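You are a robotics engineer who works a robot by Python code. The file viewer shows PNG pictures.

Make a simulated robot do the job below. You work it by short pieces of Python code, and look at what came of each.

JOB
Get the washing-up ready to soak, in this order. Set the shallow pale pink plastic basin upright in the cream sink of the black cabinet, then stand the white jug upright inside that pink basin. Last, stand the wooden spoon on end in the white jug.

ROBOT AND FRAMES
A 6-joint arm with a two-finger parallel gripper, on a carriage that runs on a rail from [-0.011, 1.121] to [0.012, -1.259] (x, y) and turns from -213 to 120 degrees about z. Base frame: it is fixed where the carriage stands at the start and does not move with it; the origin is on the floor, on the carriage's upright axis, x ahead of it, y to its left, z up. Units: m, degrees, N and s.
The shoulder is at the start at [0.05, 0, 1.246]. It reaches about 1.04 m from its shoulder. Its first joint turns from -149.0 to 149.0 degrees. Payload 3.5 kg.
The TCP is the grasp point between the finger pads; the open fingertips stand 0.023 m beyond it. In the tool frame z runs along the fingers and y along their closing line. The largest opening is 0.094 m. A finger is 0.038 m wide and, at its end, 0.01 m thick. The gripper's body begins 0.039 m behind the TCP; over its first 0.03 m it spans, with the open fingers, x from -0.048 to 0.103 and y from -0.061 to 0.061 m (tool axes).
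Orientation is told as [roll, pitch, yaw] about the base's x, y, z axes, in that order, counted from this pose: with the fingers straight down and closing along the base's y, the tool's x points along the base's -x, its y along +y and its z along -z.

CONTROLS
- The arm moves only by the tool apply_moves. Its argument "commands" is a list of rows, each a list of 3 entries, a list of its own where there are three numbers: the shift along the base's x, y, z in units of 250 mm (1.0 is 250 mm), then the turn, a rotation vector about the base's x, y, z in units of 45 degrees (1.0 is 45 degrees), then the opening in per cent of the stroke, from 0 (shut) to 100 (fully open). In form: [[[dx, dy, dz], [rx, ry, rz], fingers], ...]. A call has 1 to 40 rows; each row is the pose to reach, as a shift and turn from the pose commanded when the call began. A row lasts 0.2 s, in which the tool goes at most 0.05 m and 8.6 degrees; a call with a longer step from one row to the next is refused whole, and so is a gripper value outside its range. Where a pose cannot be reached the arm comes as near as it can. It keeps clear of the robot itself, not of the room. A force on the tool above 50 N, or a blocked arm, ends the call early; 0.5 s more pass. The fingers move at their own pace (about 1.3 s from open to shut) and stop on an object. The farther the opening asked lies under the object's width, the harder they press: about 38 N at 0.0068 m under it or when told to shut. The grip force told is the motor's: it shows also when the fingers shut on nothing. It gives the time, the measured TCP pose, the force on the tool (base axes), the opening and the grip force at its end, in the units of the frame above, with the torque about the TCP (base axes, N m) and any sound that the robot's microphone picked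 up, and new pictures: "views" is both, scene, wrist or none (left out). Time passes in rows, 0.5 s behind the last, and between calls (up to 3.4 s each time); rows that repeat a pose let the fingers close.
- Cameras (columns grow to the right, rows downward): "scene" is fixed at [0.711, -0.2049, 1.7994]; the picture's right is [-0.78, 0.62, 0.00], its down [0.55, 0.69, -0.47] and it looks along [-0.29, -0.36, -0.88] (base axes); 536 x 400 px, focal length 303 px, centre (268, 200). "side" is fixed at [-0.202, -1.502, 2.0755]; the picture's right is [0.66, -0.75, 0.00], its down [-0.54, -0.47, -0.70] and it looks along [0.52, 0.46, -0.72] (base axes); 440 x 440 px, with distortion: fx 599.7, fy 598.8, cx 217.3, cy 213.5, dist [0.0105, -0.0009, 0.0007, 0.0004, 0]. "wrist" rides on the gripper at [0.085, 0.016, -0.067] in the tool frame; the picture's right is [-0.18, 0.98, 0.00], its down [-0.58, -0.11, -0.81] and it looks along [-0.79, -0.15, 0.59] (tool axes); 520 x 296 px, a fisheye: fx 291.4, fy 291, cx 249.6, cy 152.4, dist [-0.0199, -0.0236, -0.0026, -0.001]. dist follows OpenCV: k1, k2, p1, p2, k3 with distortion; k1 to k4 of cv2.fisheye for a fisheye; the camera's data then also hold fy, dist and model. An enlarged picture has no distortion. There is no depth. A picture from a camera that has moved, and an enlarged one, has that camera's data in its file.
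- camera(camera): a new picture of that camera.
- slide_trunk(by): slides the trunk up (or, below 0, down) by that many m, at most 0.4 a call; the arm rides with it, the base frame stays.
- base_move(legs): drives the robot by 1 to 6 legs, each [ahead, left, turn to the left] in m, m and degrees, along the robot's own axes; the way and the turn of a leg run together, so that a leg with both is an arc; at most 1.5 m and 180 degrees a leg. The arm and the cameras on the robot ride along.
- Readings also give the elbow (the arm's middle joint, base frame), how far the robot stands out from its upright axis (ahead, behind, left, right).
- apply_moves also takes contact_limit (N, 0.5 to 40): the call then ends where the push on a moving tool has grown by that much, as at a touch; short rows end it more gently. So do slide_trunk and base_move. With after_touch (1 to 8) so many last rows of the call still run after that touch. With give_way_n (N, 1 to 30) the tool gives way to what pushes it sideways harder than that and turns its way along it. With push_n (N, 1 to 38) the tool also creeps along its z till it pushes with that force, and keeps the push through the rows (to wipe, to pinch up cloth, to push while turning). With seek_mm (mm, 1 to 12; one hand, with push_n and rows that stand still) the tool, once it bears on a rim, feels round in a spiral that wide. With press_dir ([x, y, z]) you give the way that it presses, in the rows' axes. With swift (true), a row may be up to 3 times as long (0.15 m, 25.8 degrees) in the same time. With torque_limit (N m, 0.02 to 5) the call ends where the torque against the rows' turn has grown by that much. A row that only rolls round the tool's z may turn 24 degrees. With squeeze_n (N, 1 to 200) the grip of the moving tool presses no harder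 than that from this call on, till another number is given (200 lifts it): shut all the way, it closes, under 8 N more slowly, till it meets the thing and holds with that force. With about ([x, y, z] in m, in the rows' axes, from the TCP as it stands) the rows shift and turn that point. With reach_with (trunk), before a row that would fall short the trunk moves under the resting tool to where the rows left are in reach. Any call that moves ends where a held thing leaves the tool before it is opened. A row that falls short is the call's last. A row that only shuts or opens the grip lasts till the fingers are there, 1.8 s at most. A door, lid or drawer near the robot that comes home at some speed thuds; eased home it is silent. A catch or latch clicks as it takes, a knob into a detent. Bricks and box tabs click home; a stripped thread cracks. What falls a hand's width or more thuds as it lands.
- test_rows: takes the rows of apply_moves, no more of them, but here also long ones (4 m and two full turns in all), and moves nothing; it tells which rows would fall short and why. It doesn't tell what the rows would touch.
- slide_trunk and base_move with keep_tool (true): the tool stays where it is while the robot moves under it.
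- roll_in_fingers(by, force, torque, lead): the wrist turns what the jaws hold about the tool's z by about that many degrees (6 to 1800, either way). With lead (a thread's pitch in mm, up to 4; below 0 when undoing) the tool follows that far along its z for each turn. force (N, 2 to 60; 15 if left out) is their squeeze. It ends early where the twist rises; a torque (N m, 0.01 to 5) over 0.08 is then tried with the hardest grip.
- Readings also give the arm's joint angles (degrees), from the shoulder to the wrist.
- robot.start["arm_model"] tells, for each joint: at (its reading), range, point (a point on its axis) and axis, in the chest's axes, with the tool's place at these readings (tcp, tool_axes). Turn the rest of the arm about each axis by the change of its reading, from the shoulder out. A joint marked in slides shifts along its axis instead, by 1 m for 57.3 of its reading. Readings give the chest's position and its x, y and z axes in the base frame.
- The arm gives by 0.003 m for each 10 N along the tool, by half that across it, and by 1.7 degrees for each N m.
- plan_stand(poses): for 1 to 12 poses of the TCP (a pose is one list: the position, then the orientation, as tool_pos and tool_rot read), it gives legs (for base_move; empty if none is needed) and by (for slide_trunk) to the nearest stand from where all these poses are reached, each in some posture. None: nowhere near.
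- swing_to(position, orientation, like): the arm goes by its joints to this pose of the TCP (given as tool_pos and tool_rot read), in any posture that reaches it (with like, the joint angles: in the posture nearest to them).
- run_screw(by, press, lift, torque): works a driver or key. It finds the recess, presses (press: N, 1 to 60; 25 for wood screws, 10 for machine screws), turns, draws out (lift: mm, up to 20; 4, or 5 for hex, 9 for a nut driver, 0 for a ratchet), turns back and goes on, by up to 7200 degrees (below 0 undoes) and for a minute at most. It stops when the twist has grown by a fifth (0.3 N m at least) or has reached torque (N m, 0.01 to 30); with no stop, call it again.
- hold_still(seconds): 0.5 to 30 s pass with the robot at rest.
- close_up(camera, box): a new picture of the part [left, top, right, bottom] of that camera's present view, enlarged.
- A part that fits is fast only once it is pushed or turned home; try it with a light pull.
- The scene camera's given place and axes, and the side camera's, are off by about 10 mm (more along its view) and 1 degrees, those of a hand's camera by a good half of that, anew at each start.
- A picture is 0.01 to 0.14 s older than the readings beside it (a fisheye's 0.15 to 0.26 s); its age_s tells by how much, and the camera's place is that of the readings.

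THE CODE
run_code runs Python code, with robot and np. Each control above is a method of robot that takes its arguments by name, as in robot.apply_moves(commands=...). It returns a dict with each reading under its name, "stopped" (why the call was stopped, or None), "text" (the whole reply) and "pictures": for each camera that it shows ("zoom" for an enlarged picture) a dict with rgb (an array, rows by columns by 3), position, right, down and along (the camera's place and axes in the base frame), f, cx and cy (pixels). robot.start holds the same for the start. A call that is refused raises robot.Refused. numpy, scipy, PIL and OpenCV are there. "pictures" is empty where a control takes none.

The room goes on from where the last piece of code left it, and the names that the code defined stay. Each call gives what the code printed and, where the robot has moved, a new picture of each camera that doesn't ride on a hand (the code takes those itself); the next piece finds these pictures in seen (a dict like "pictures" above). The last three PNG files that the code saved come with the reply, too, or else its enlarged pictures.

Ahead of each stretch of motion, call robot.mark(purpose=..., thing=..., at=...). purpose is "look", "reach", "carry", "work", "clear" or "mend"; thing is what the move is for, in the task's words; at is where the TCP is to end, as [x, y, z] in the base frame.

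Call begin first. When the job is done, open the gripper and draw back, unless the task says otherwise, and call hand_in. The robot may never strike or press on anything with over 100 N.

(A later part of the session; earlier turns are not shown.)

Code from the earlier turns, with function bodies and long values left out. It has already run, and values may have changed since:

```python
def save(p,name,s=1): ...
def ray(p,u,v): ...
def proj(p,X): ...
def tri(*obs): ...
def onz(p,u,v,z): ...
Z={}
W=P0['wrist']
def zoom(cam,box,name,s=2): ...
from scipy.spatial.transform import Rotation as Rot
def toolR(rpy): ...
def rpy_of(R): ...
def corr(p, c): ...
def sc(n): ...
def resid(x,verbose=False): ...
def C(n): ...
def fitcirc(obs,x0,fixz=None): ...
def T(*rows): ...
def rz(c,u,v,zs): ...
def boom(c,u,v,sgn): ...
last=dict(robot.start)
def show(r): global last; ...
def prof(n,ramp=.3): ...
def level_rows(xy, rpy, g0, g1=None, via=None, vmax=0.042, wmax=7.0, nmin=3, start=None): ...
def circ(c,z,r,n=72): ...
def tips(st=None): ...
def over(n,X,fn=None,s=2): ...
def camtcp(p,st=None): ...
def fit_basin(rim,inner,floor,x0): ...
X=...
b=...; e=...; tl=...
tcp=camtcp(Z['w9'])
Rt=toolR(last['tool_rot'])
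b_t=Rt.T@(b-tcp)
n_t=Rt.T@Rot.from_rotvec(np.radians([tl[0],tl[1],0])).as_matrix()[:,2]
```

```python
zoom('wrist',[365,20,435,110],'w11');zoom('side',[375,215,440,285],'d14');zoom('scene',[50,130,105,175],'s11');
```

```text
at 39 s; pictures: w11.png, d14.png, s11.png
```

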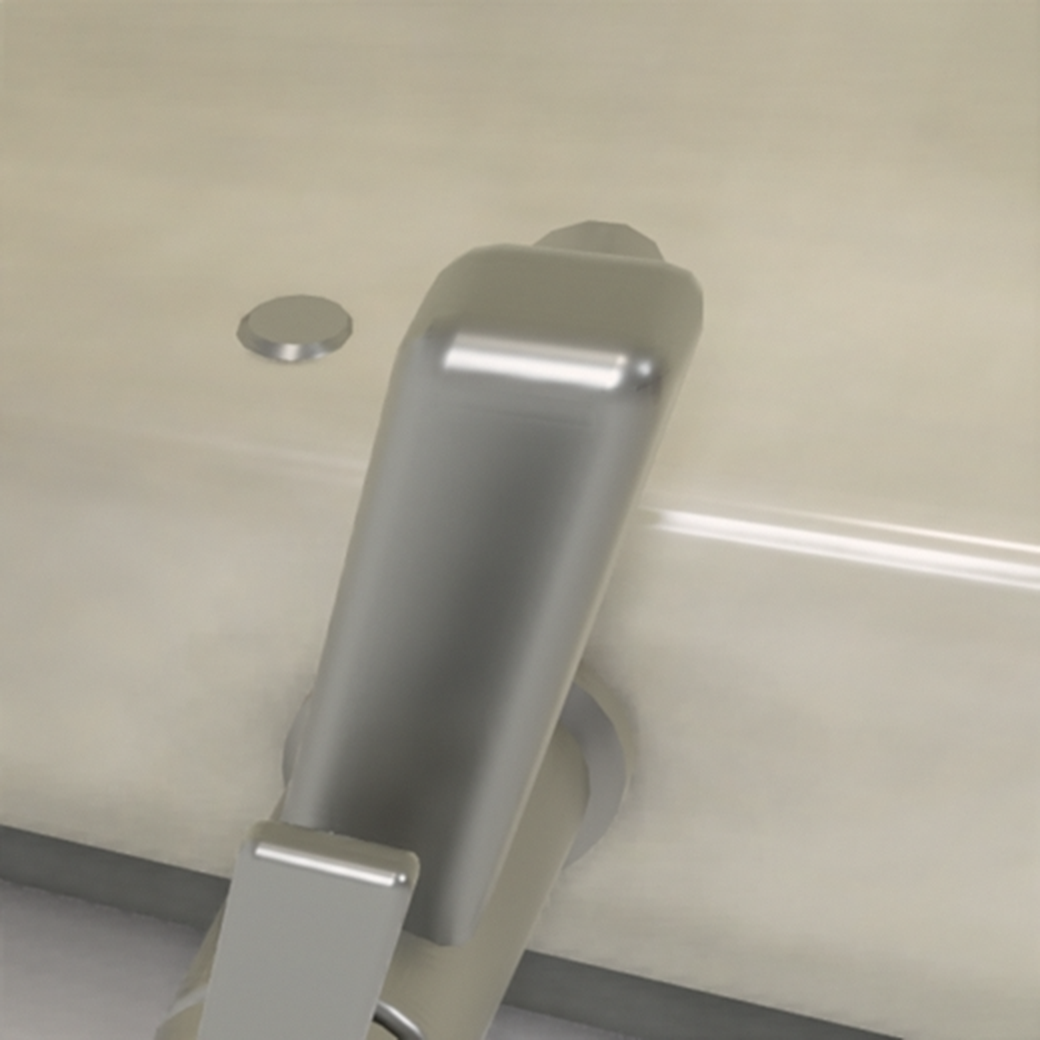

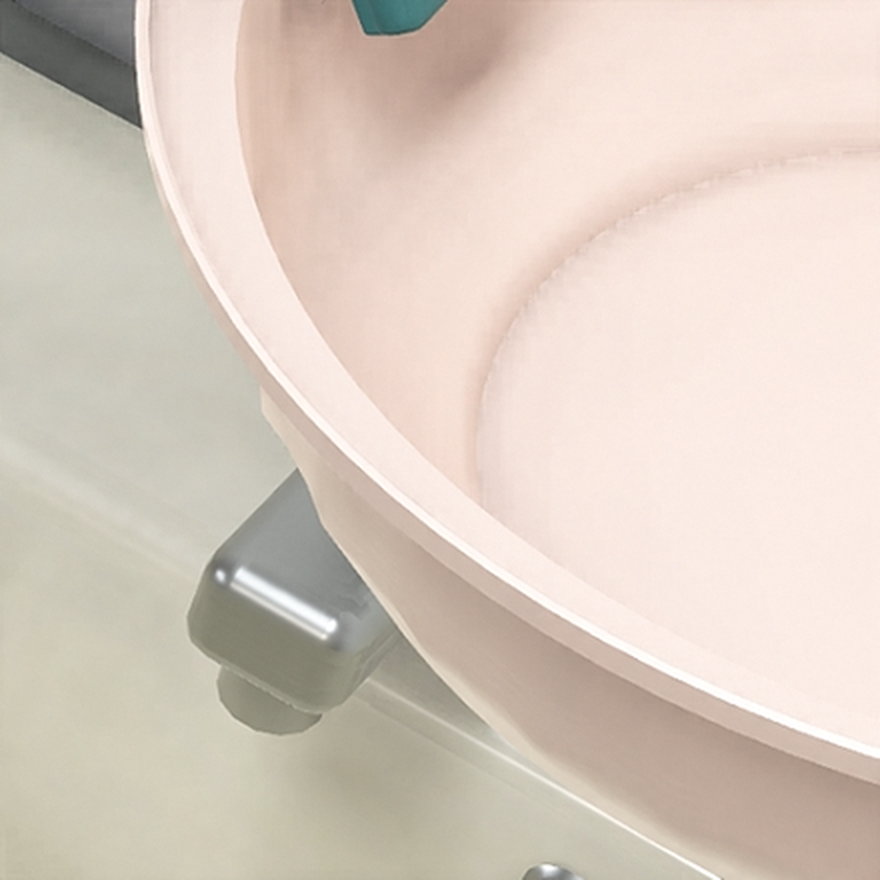

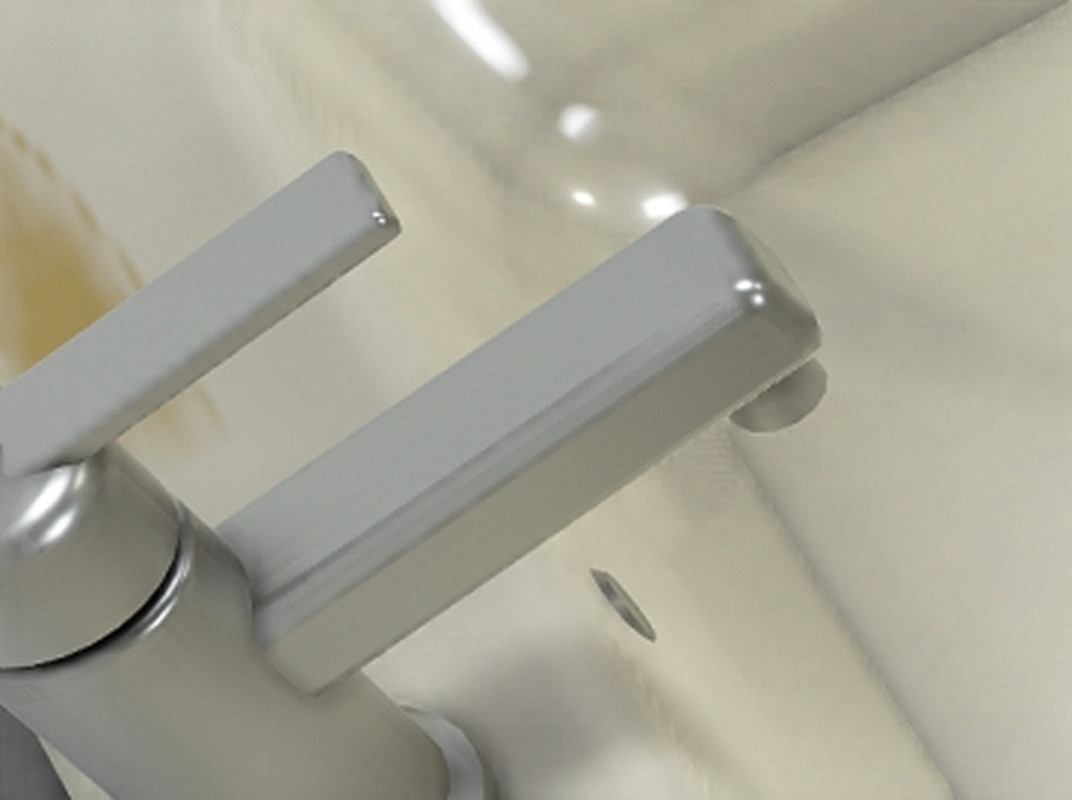

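```python
def t3(*o): return tri(*[(C(c),u/2,v/2) for c,u,v in o])
print('top +y corner',t3(('w11',648,368),('d14',219,574),('s11',757,297)))
print('top -y corner',t3(('w11',428,338),('d14',340,638),('s11',705,213)))
print('aerator bottom',t3(('w11',592,280),('d14',272,695),('s11',775,392)))
print('overflow',t3(('w11',297,322),('s11',622,604),('d2',791,477)))
print('lever',t3(('w11',330,862),('s11',365,188),('d2',757,287)))
# sink outline guess
def rr(x0,x1,y0,y1,z,n=12):
    t=np.linspace(0,1,n)
    return np.r_[np.c_[x0+(x1-x0)*t,0*t+y0,0*t+z],np.c_[x0+(x1-x0)*t,0*t+y1,0*t+z],np.c_[0*t+x0,y0+(y1-y0)*t,0*t+z],np.c_[0*t+x1,y0+(y1-y0)*t,0*t+z]]
X=np.r_[rr(.545,.885,-1.5,-.94,.82),rr(.572,.858,-1.47,-.975,.683),circ([.69,-1.335],.82,.125,36),circ([.69,-1.335],.865,.1455,36)]
zoom('scene',[15,60,215,210],'s12');over('s12',X);over('d2',X,'d2o')
```

```text
top +y corner (array([ 0.813 , -1.1822,  0.9082]), [0.00161030221593055, 0.0009814968981352447, 0.0007784138282412312])
top -y corner (array([ 0.8125, -1.2093,  0.9097]), [0.0012442025219199587, 0.0004936328612387164, 0.0008049325712033435])
aerator bottom (array([ 0.8242, -1.196 ,  0.8704]), [0.0011154592831775134, 0.000792384495903555, 0.0006115329845836454])
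overflow (array([ 0.8866, -1.2503,  0.7864]), [0.0014692044293950198, 0.001094574328011739, 0.0006598483979438962])
lever (array([ 0.8575, -1.1955,  0.9657]), [0.0023279447340156037, 0.0007117681951784276, 0.0018173792091445455])
at 39 s; pictures: s12.png, d2o.png
```

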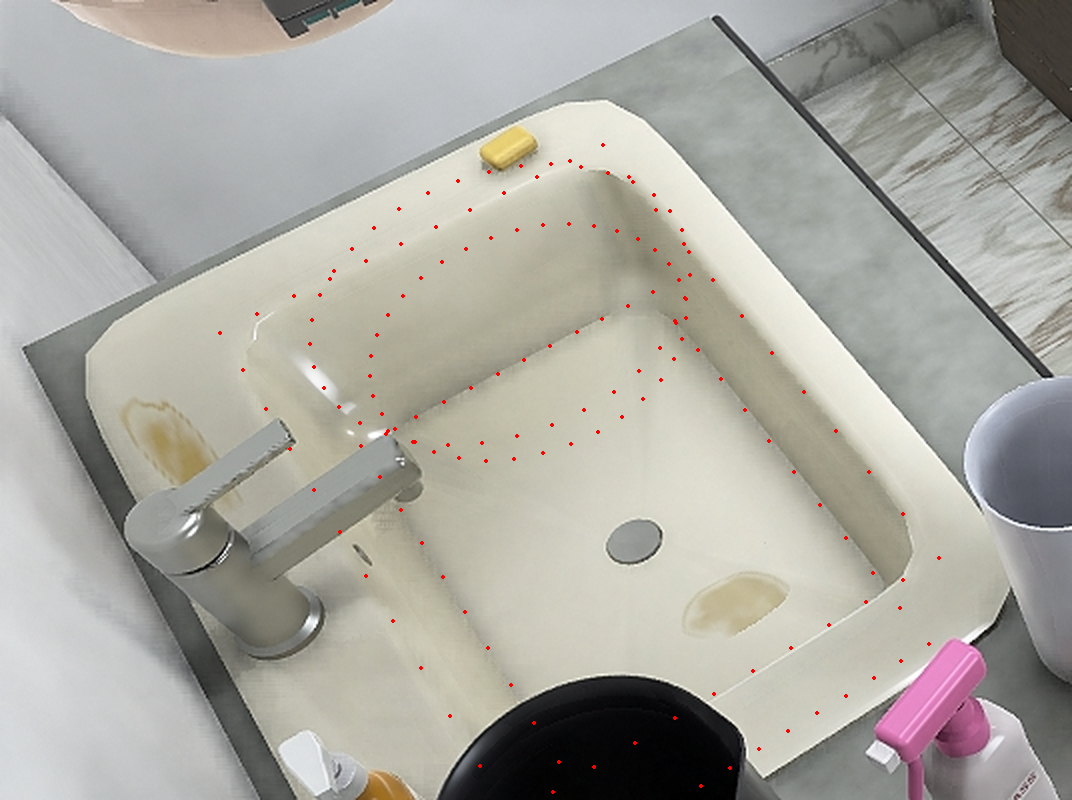

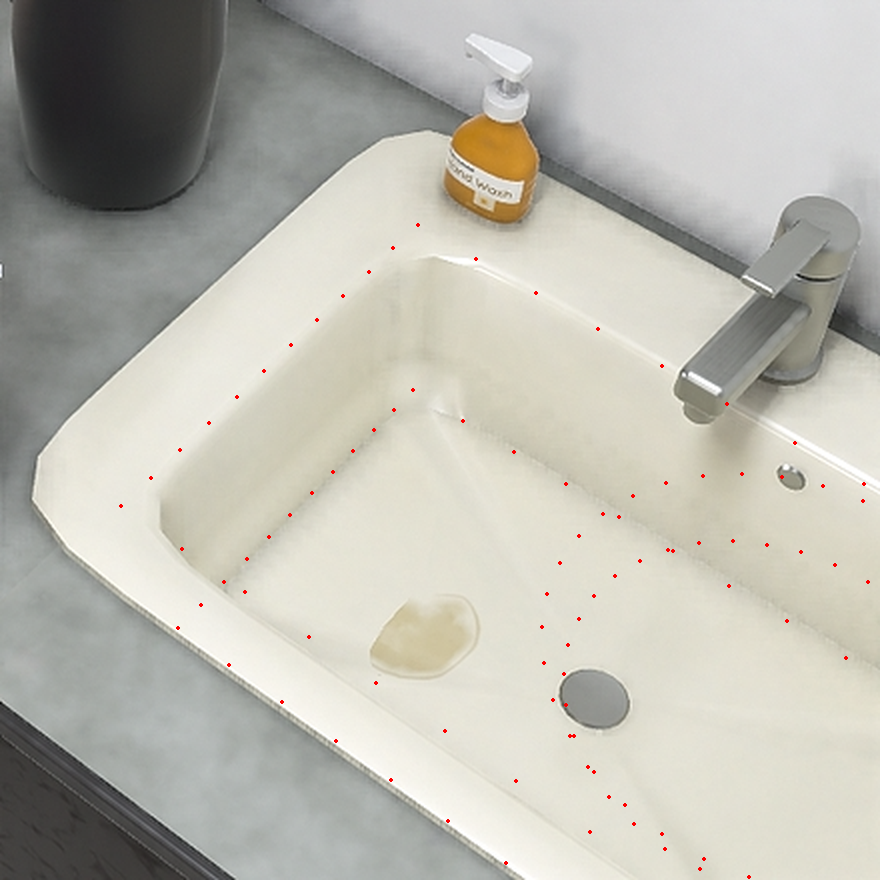

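```python
def state():
    p=robot.camera(camera='wrist')['pictures']['wrist']
    M=np.array([p['right'],p['down'],p['along']]).T
    R=Rot.from_matrix(M@Mt.T).as_matrix()
    return {'tool_pos':np.array(p['position'])-R@ct,'tool_rot':rpy_of(R),'width':last['width']},p
Rs=np.array(robot.start['arm_model']['tool_axes']).T
Mt=Rs.T@np.array([W['right'],W['down'],W['along']]).T
ct=Rs.T@(np.array(W['position'])-np.array([.0228,-.5018,1.074]))
st,_=state();print(ct,st)
rows,end=level_rows([.705,-1.205],[-28.6,0.1,0],0,start=st,nmin=4)
t=robot.test_rows(commands=rows)['text'];print(len(rows),end,t)
if t.startswith('every'):
    robot.mark(purpose='carry',thing='pale pink plastic basin',at=[.705,-1.205,.755])
    r=show(robot.apply_moves(commands=rows))
    if not r['stopped']:
        r=show(robot.slide_trunk(by=-.25))
    st,Z['w12']=state();print(st)
    bb=st['tool_pos']+toolR(st['tool_rot'])@b_t;print('basin base',bb,toolR(st['tool_rot'])@n_t)
    over('w12',circ(bb,bb[2]+.087,.145));zoom('scene',[0,20,220,210],'s13');over('s13',circ(bb,bb[2]+.087,.145));zoom('side',[215,165,440,390],'d15');over('d15',circ(bb,bb[2]+.087,.145))
```

```text
[ 0.0853  0.0158 -0.0671] {'tool_pos': array([ 0.6866, -1.2066,  1.2214]), 'tool_rot': array([-34.2105,   0.0555,  -0.1056]), 'width': 0.0111}
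4 [ 0.705  -1.205   1.2126] every row is in reach
{'stopped': None, 'time': 39.8, 'tool_pos': [0.7055, -1.2079, 1.2113], 'tool_rot': [-28.2, 0.1, -0.1], 'wrist_force': [0.4, 0.4, -2.2], 'torque': [0.14, -0.03, -0.01], 'width': 0.0111, 'grip_force': 38.4, 'joint angles': [23.5, 0.0, 8.8, 8.8, -26.2, -79.1, -21.1], 'robot x, y, heading': [0.0091, -0.8373, -0.1], 'chest position': [0.0073, -0.8416, 1.363]}
["joints allow a turn about the tool's z of: [190.0, -150.0]"]
{'stopped': None, 'time': 43.0, 'tool_pos': [0.7045, -1.2061, 0.962], 'tool_rot': [-28.3, 0.0, 0.1], 'wrist_force': [-0.5, 0.4, -0.9], 'torque': [0.17, -0.02, -0.01], 'width': 0.0111, 'grip_force': 37.7, 'joint angles': [23.4, 0.0, 8.8, 8.8, -26.4, -79.0, -21.1], 'robot x, y, heading': [0.0091, -0.8373, -0.1], 'chest position': [0.0081, -0.8401, 1.1136]}
{'tool_pos': array([ 0.7048, -1.2064,  0.9621]), 'tool_rot': array([-28.3365,   0.1126,   0.0513]), 'width': 0.0111}
basin base [ 0.7046 -1.3361  0.8888] [-0.002  -0.0049  1.    ]
at 43 s; pictures: scene, side, w12.png, s13.png, d15.png
```

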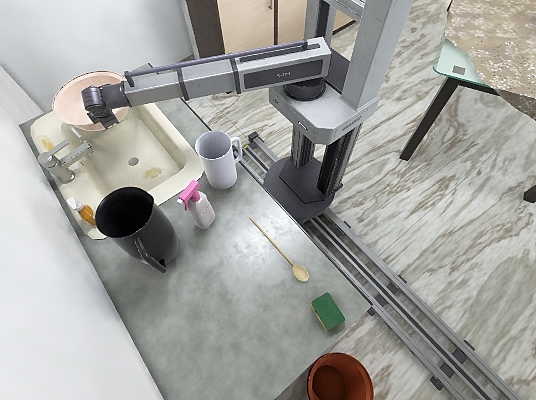

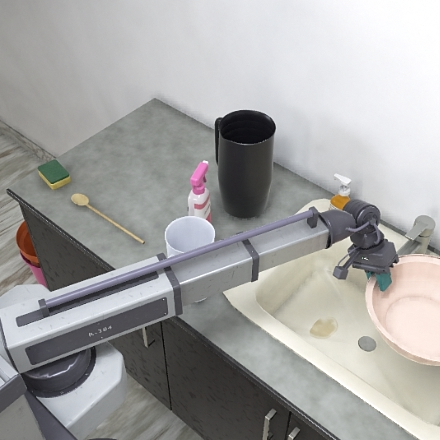

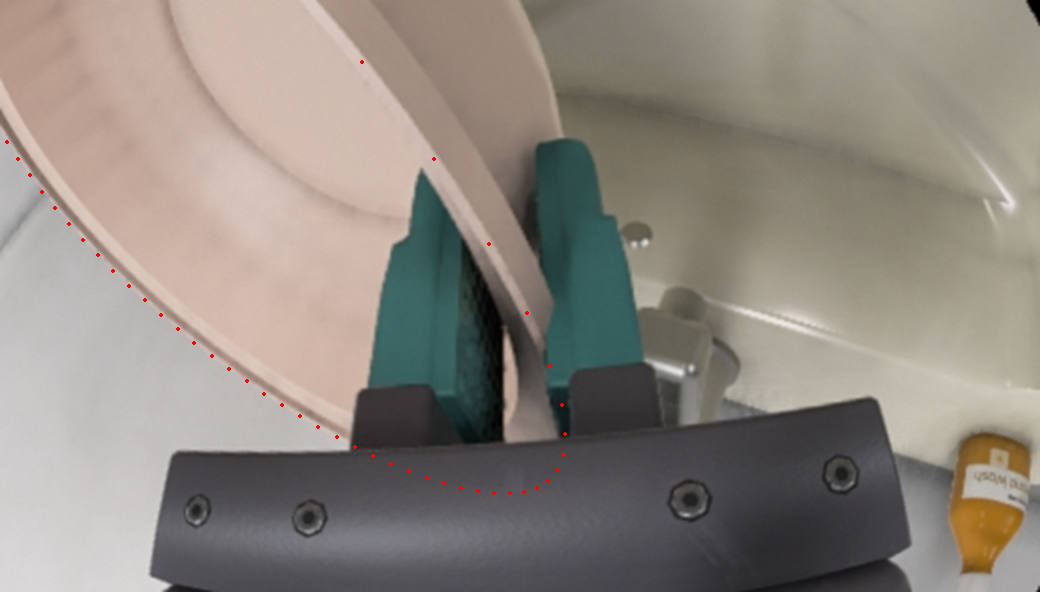

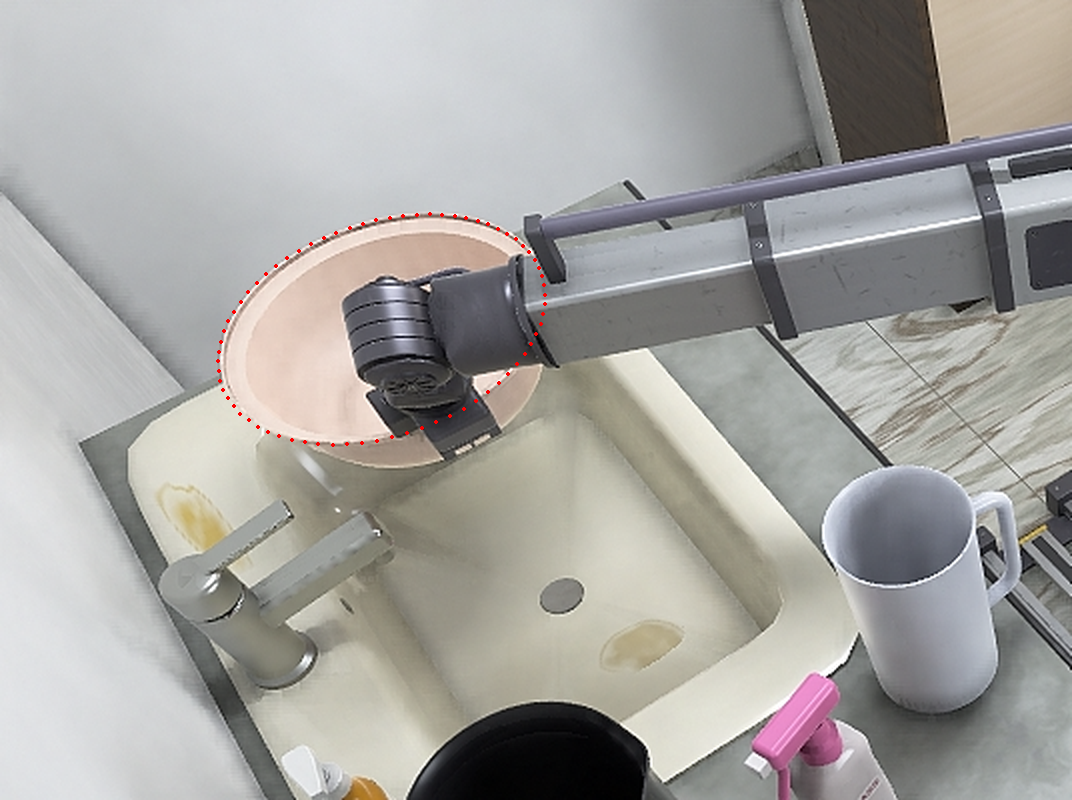

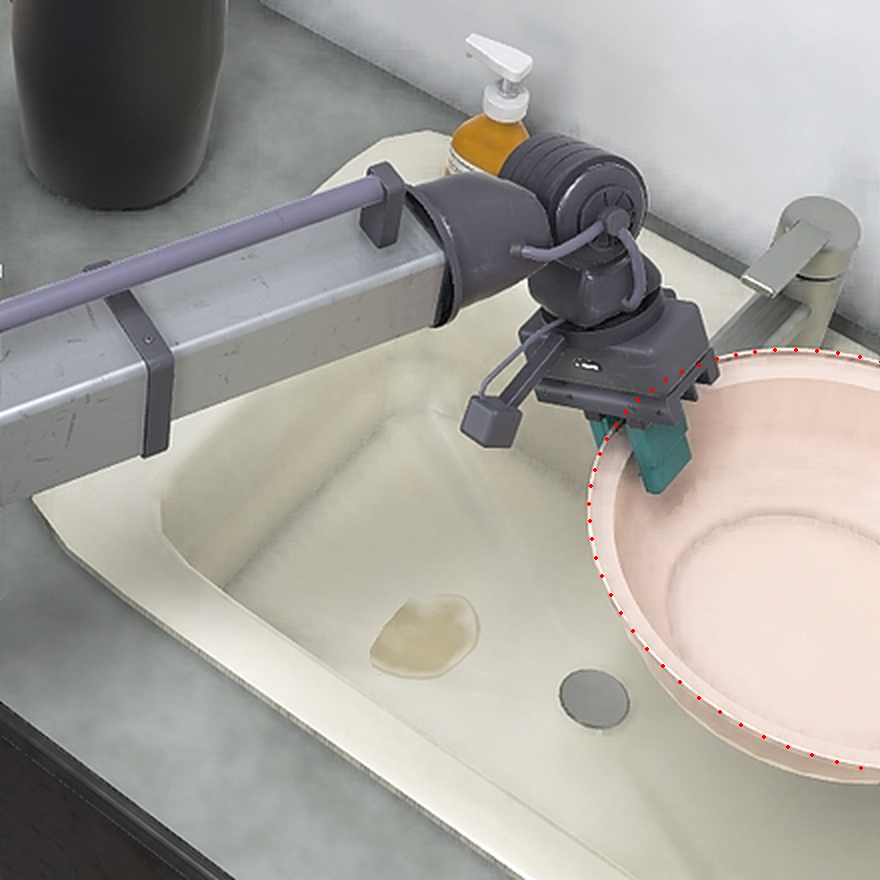

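```python
robot.mark(purpose='carry',thing='pale pink plastic basin',at=[.705,-1.206,.755])
r=show(robot.slide_trunk(by=-.215,contact_limit=4))
st,Z['w12']=state();print(st)
bb=st['tool_pos']+toolR(st['tool_rot'])@b_t;print('basin base',bb,toolR(st['tool_rot'])@n_t)
over('w12',circ(bb,bb[2]+.087,.145));zoom('scene',[15,60,215,210],'s13');over('s13',circ(bb,bb[2]+.087,.145));zoom('side',[260,230,440,440],'d15');over('d15',circ(bb,bb[2]+.087,.145))
```

```text
{'stopped': 'the force on the tool changed by as much as was asked; the commanded pose is now the measured one', 'time': 55.7, 'tool_pos': [0.7057, -1.206, 0.7551], 'tool_rot': [-28.6, 0.1, 0.0], 'wrist_force': [0.0, 1.0, 1.2], 'torque': [0.08, -0.03, 0.01], 'width': 0.0111, 'grip_force': 38.3, 'joint angles': [23.4, 0.0, 8.8, 8.8, -26.5, -78.9, -21.0], 'robot x, y, heading': [0.0091, -0.8373, -0.1], 'chest position': [0.0072, -0.8404, 0.9078]}
{'tool_pos': array([ 0.7043, -1.2062,  0.7557]), 'tool_rot': array([-28.3838,  -0.0636,  -0.0903]), 'width': 0.0111}
basin base [ 0.7041 -1.3359  0.6825] [-0.005 -0.004  1.   ]
at 56 s; pictures: scene, side, w12.png, s13.png, d15.png
```

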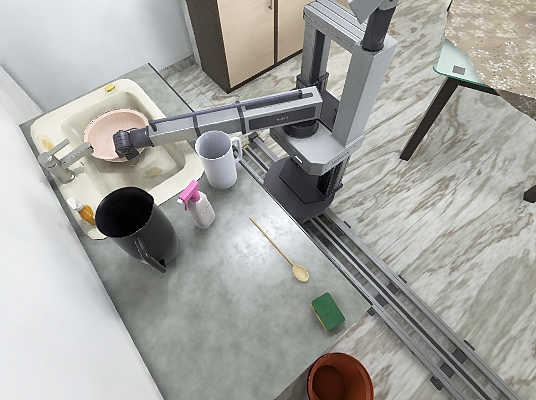

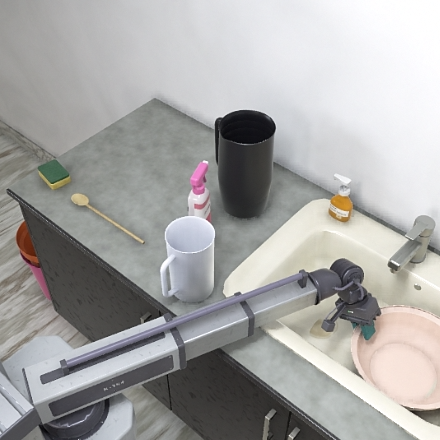

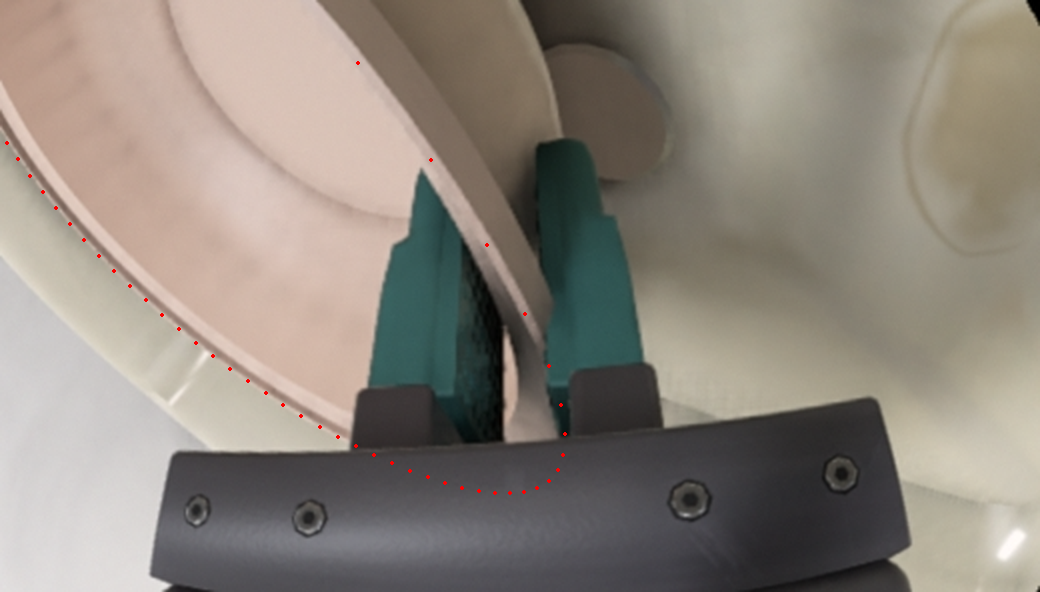

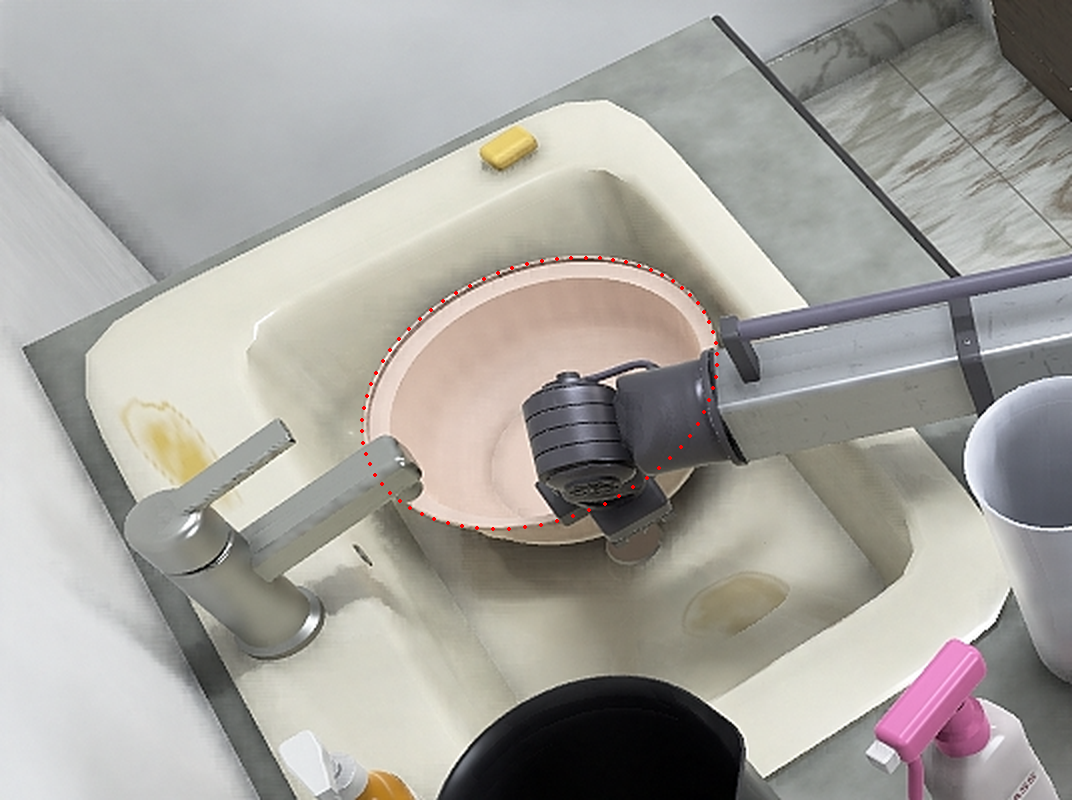

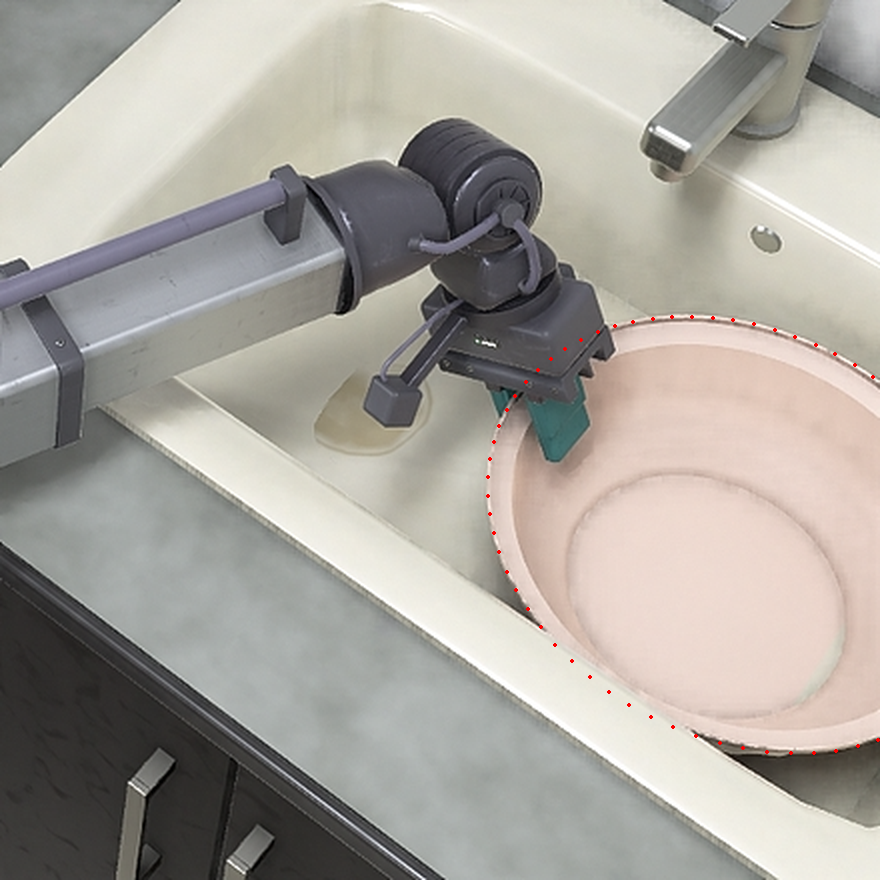

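```python
jc=np.array([.4779,-.8150])
def axd(c,u,v,cen):
    o,d=ray(C(c),u/2,v/2);t=(cen-o[:2])@d[:2]/(d[:2]@d[:2]);X=o+t*d;return round(np.linalg.norm(X[:2]-cen),4),round(X[2],3)
print([axd('d3',u,v,jc) for u,v in [(163,468),(172,512),(179,580),(190,690),(199,765),(441,462),(437,500),(436,600),(435,700),(434,750)]])
print([axd('s3',u,v,jc) for u,v in [(372,195),(393,240),(430,333),(462,415),(614,150),(619,200),(636,300),(650,375)]])
rows=[[[0,y/.25,0],[0,0,0],g] for y,g in [(0,100),(.0005,100),(.002,100),(.005,100),(.009,100),(.014,100),(.018,100),(.02,100)]]
rows[0][0][1]=.0001/.25
t=robot.test_rows(commands=rows)['text'];print(t)
robot.mark(purpose='clear',thing='pale pink plastic basin',at=[.705,-1.186,1.09])
r=show(robot.apply_moves(commands=rows))
if not r['stopped'] and r['width']>.09:
    r=show(robot.slide_trunk(by=.335))
st,Z['w12']=state();print(st)
X=circ(bb,bb[2]+.087,.145)
over('w12',X);zoom('scene',[15,60,215,210],'s13');over('s13',X);zoom('side',[260,230,440,440],'d15');over('d15',X)
```

```text
[(np.float64(0.0599), np.float64(1.019)), (np.float64(0.0578), np.float64(0.99)), (np.float64(0.0575), np.float64(0.945)), (np.float64(0.0573), np.float64(0.866)), (np.float64(0.0563), np.float64(0.809)), (np.float64(0.0599), np.float64(1.014)), (np.float64(0.0581), np.float64(0.989)), (np.float64(0.0573), np.float64(0.921)), (np.float64(0.0564), np.float64(0.848)), (np.float64(0.0557), np.float64(0.81))]
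[(np.float64(0.0601), np.float64(1.02)), (np.float64(0.0581), np.float64(0.982)), (np.float64(0.0567), np.float64(0.898)), (np.float64(0.0556), np.float64(0.812)), (np.float64(0.06), np.float64(1.009)), (np.float64(0.0576), np.float64(0.969)), (np.float64(0.0562), np.float64(0.879)), (np.float64(0.0557), np.float64(0.802))]
every row is in reach
{'stopped': None, 'time': 59.0, 'tool_pos': [0.7058, -1.1873, 0.7552], 'tool_rot': [-28.6, 0.0, 0.0], 'wrist_force': [-0.1, -0.3, 0.0], 'torque': [-0.03, 0.0, -0.04], 'width': 0.0941, 'grip_force': 0.1, 'joint angles': [21.9, 0.0, 8.6, 8.6, -26.8, -79.5, -19.6], 'robot x, y, heading': [0.0091, -0.8373, -0.1], 'chest position': [0.0073, -0.8404, 0.9077]}
["joints allow a turn about the tool's z of: [190.0, -150.0]"]
{'stopped': None, 'time': 63.3, 'tool_pos': [0.7055, -1.1872, 1.0907], 'tool_rot': [-28.5, -0.1, 0.0], 'wrist_force': [-0.6, 0.3, 0.6], 'torque': [0.0, 0.03, 0.01], 'width': 0.0941, 'grip_force': 0.1, 'joint angles': [21.9, 0.0, 8.6, 8.6, -26.7, -79.6, -19.7], 'robot x, y, heading': [0.0091, -0.8373, -0.1], 'chest position': [0.008, -0.8413, 1.243]}
{'tool_pos': array([ 0.7062, -1.1869,  1.0919]), 'tool_rot': array([-28.5599,  -0.141 ,  -0.0144]), 'width': 0.0941}
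at 63 s; pictures: scene, side, w12.png, s13.png, d15.png
```

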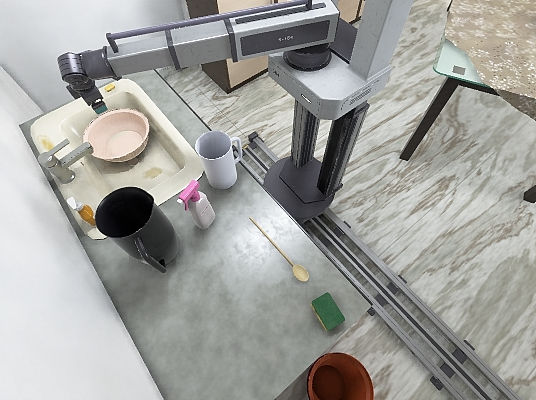

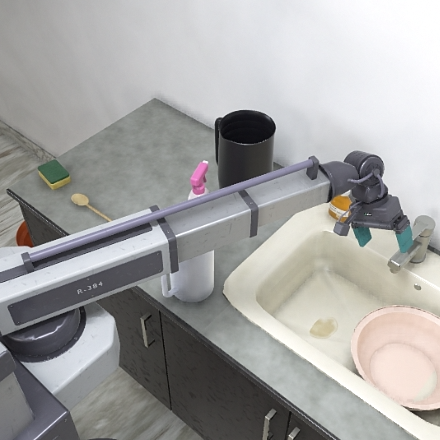

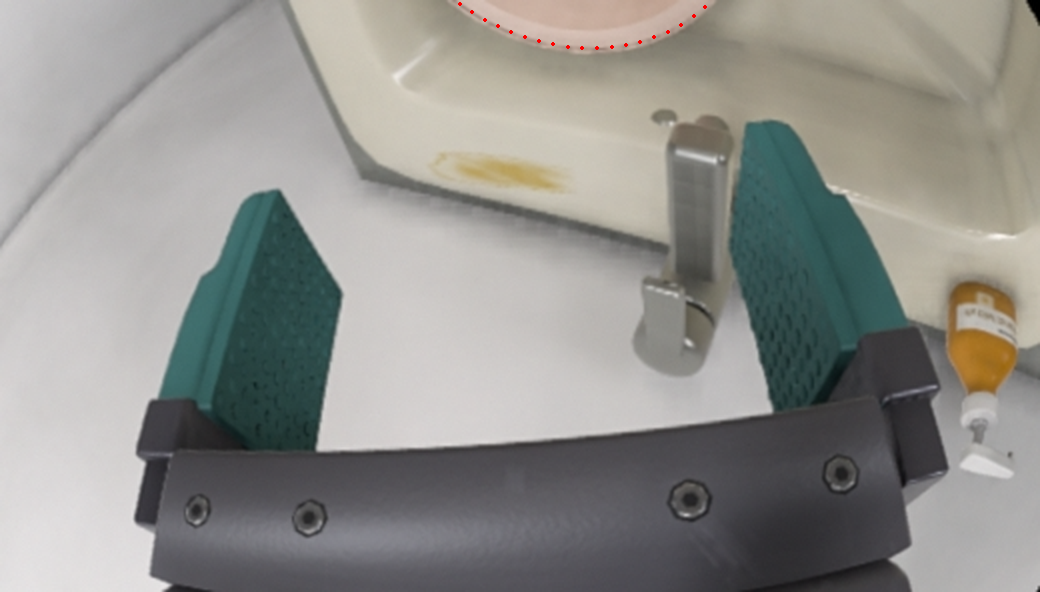

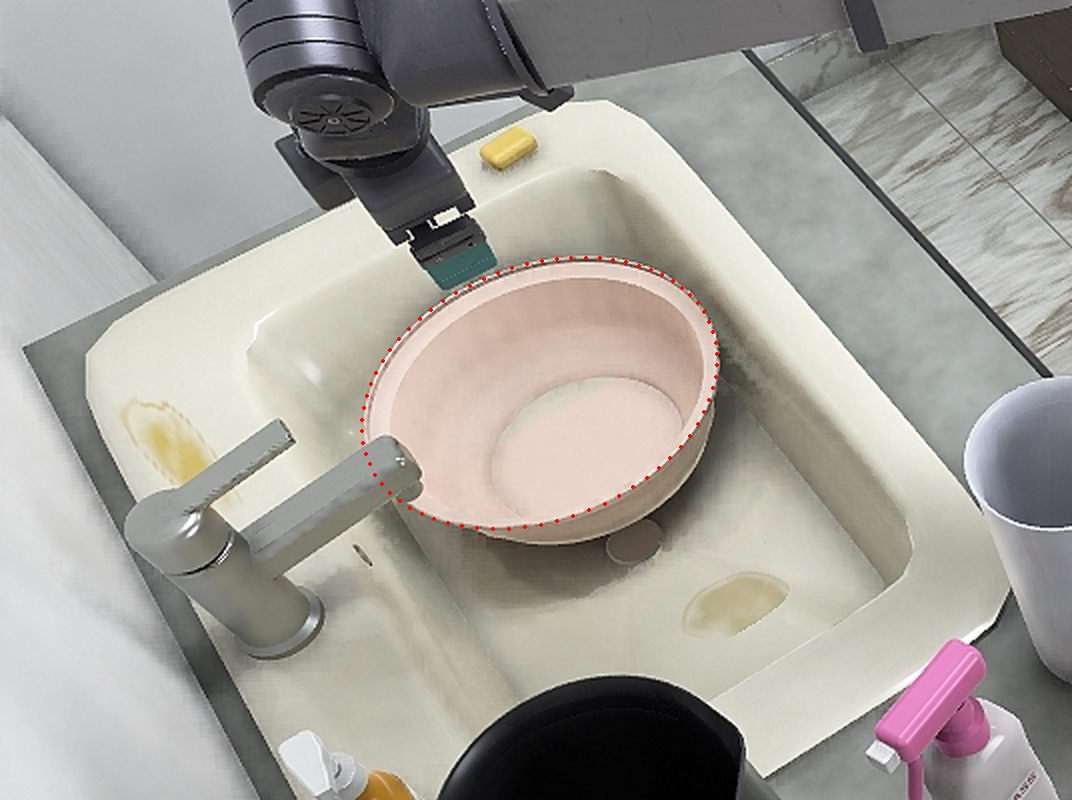

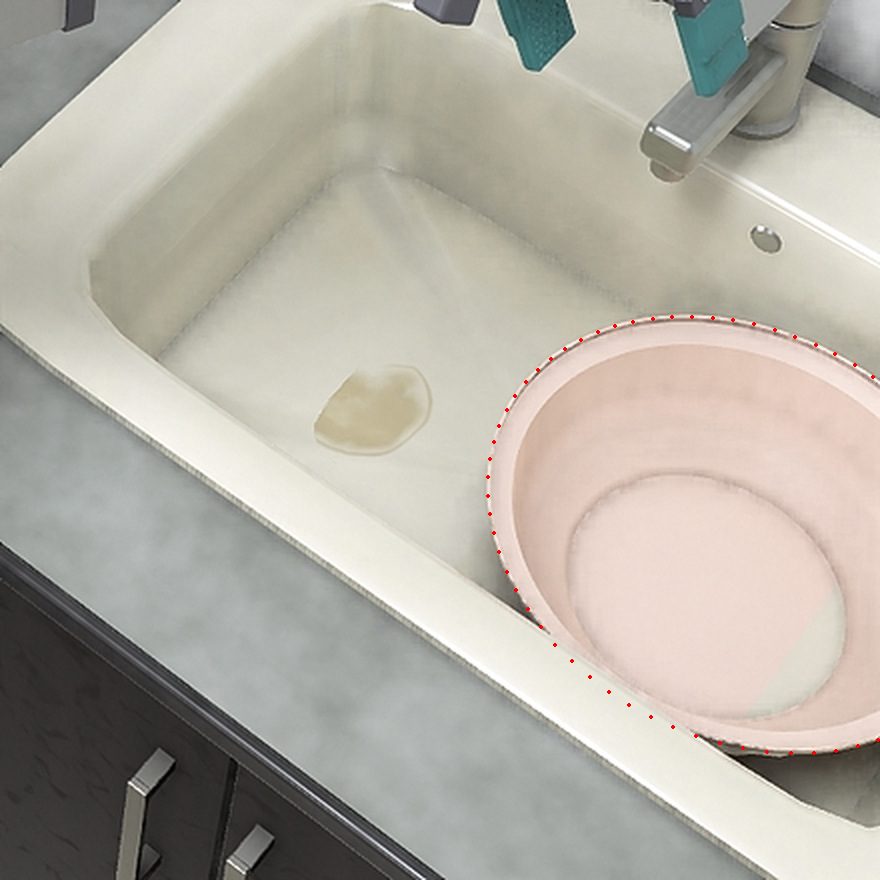

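```python
bs=np.array([.7035,-1.335])
rows,end=level_rows([jc[0],jc[1]-.056],[2,0,0],100,60,start=st)
t=robot.test_rows(commands=rows)['text'];print(len(rows),end,t)
if t.startswith('every'):
    robot.mark(purpose='reach',thing='white jug',at=[float(end[0]),float(end[1]),.999])
    r=show(robot.apply_moves(commands=rows))
    st,Z['w12']=state();print(st)
    X=np.r_[circ(jc,1.014,.06,48),tips(st)]
    over('w12',X);zoom('scene',[160,95,280,205],'s13');over('s13',X);zoom('side',[125,150,285,310],'d15');over('d15',X)
```

```text
14 [ 0.4779 -0.871   1.0711] every row is in reach
{'stopped': None, 'time': 66.5, 'tool_pos': [0.4751, -0.8705, 1.0696], 'tool_rot': [1.9, 0.2, 0.1], 'wrist_force': [-0.5, -0.9, -0.5], 'torque': [0.0, 0.0, 0.01], 'width': 0.0569, 'grip_force': 0.1, 'joint angles': [4.6, 0.0, 0.6, 0.6, 1.8, -90.4, -4.9], 'robot x, y, heading': [0.0091, -0.8373, -0.1], 'chest position': [0.0081, -0.8406, 1.2417]}
["joints allow a turn about the tool's z of: [170.0, -160.0]"]
{'tool_pos': array([ 0.4757, -0.8715,  1.0695]), 'tool_rot': array([1.8316, 0.3069, 0.1529]), 'width': 0.0569}
at 66 s; pictures: scene, side, w12.png, s13.png, d15.png
```

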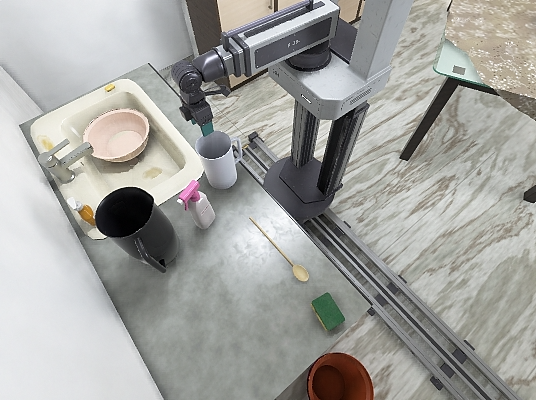

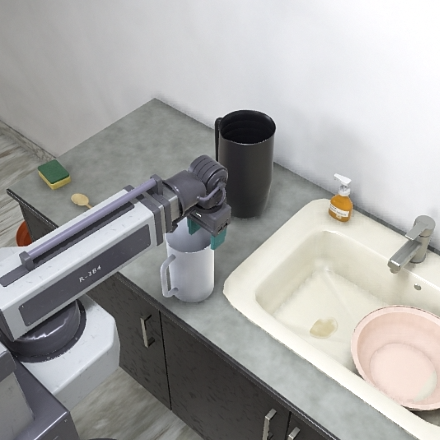

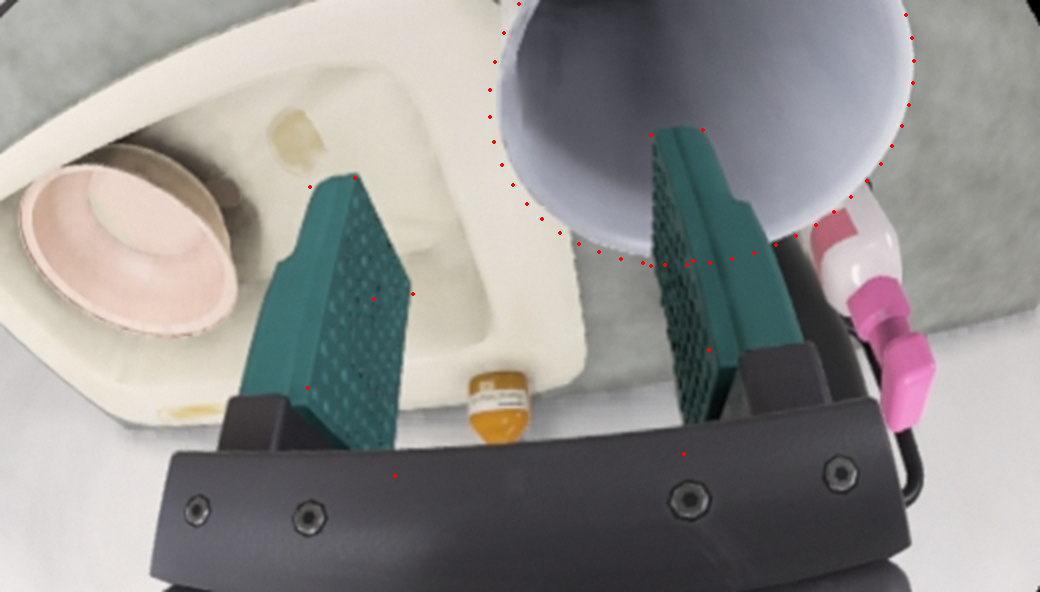

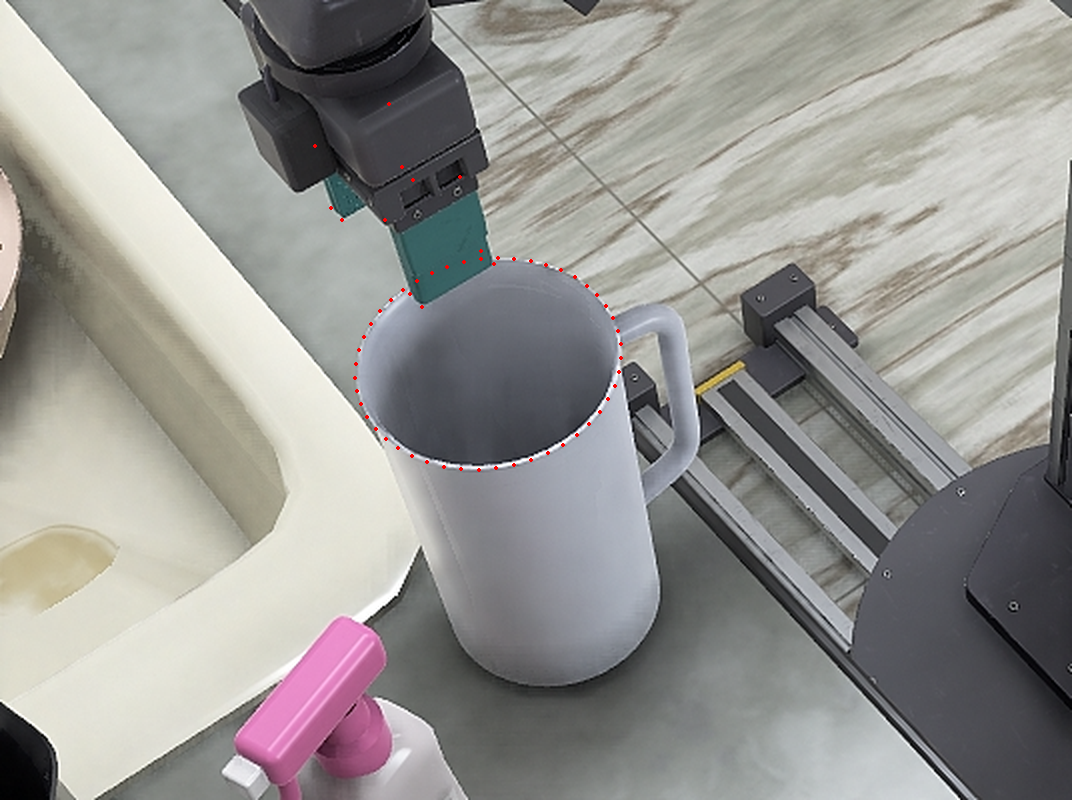

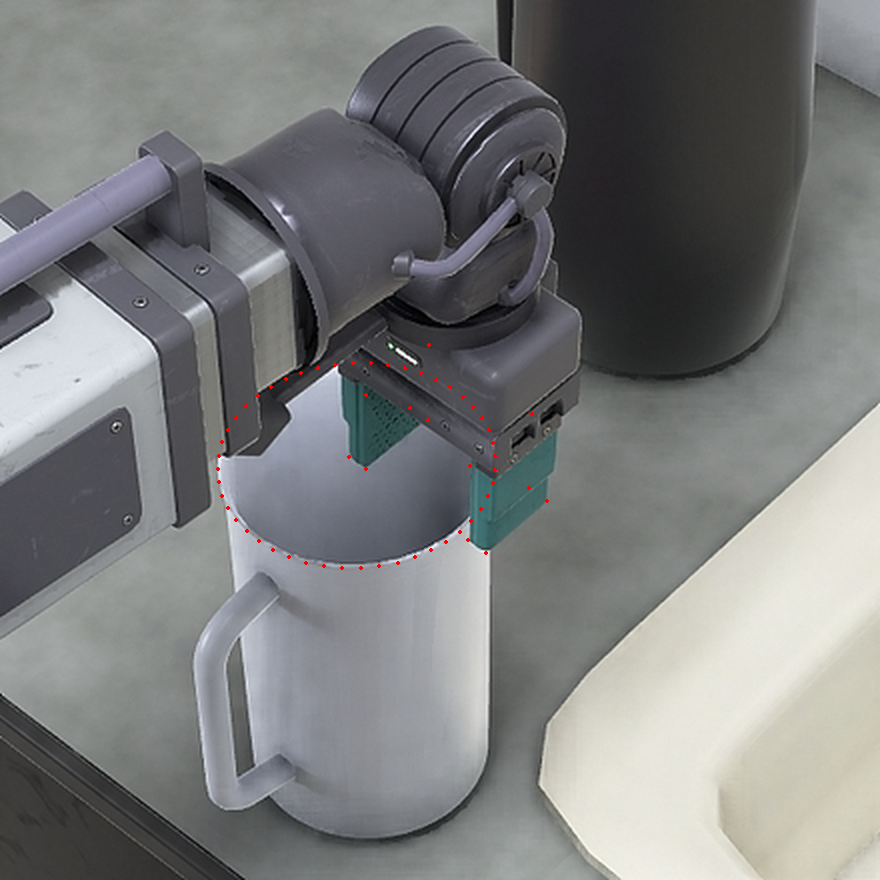

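```python
robot.mark(purpose='reach',thing='white jug',at=[.476,-.871,.999])
r=show(robot.slide_trunk(by=-.071,contact_limit=4))
if not r['stopped']:
    r=show(robot.apply_moves(commands=[[[0,0,0],[0,0,0],0]]))
st,Z['w12']=state();print(st)
X=np.r_[circ(jc,1.014,.06,48),circ(jc,.811,.0555,48)]
over('w12',X);zoom('scene',[160,95,280,205],'s13');over('s13',X);zoom('side',[125,150,285,310],'d15');over('d15',X)
```

```text
{'stopped': None, 'time': 71.3, 'tool_pos': [0.4761, -0.8708, 0.9991], 'tool_rot': [1.9, 0.3, 0.1], 'wrist_force': [0.5, 0.4, -0.4], 'torque': [-0.03, -0.01, 0.0], 'width': 0.0569, 'grip_force': 0.0, 'joint angles': [4.7, 0.0, 0.6, 0.6, 1.9, -90.4, -5.0], 'robot x, y, heading': [0.0091, -0.8373, -0.1], 'chest position': [0.0081, -0.8412, 1.1705]}
{'stopped': None, 'time': 72.8, 'tool_pos': [0.4761, -0.8708, 0.9992], 'tool_rot': [1.8, 0.3, 0.1], 'wrist_force': [0.4, -0.3, -0.1], 'torque': [0.01, 0.04, -0.01], 'width': 0.0061, 'grip_force': 37.9, 'joint angles': [4.6, 0.0, 0.6, 0.6, 1.8, -90.4, -4.9], 'robot x, y, heading': [0.0091, -0.8373, -0.1], 'chest position': [0.0082, -0.8412, 1.1706]}
['mean force: [0.01, 0.06, 0.23]', "joints allow a turn about the tool's z of: [170.0, -160.0]"]
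{'tool_pos': array([ 0.476 , -0.8705,  0.9985]), 'tool_rot': array([1.7709, 0.2756, 0.1376]), 'width': 0.0061}
at 73 s; pictures: scene, side, w12.png, s13.png, d15.png
```

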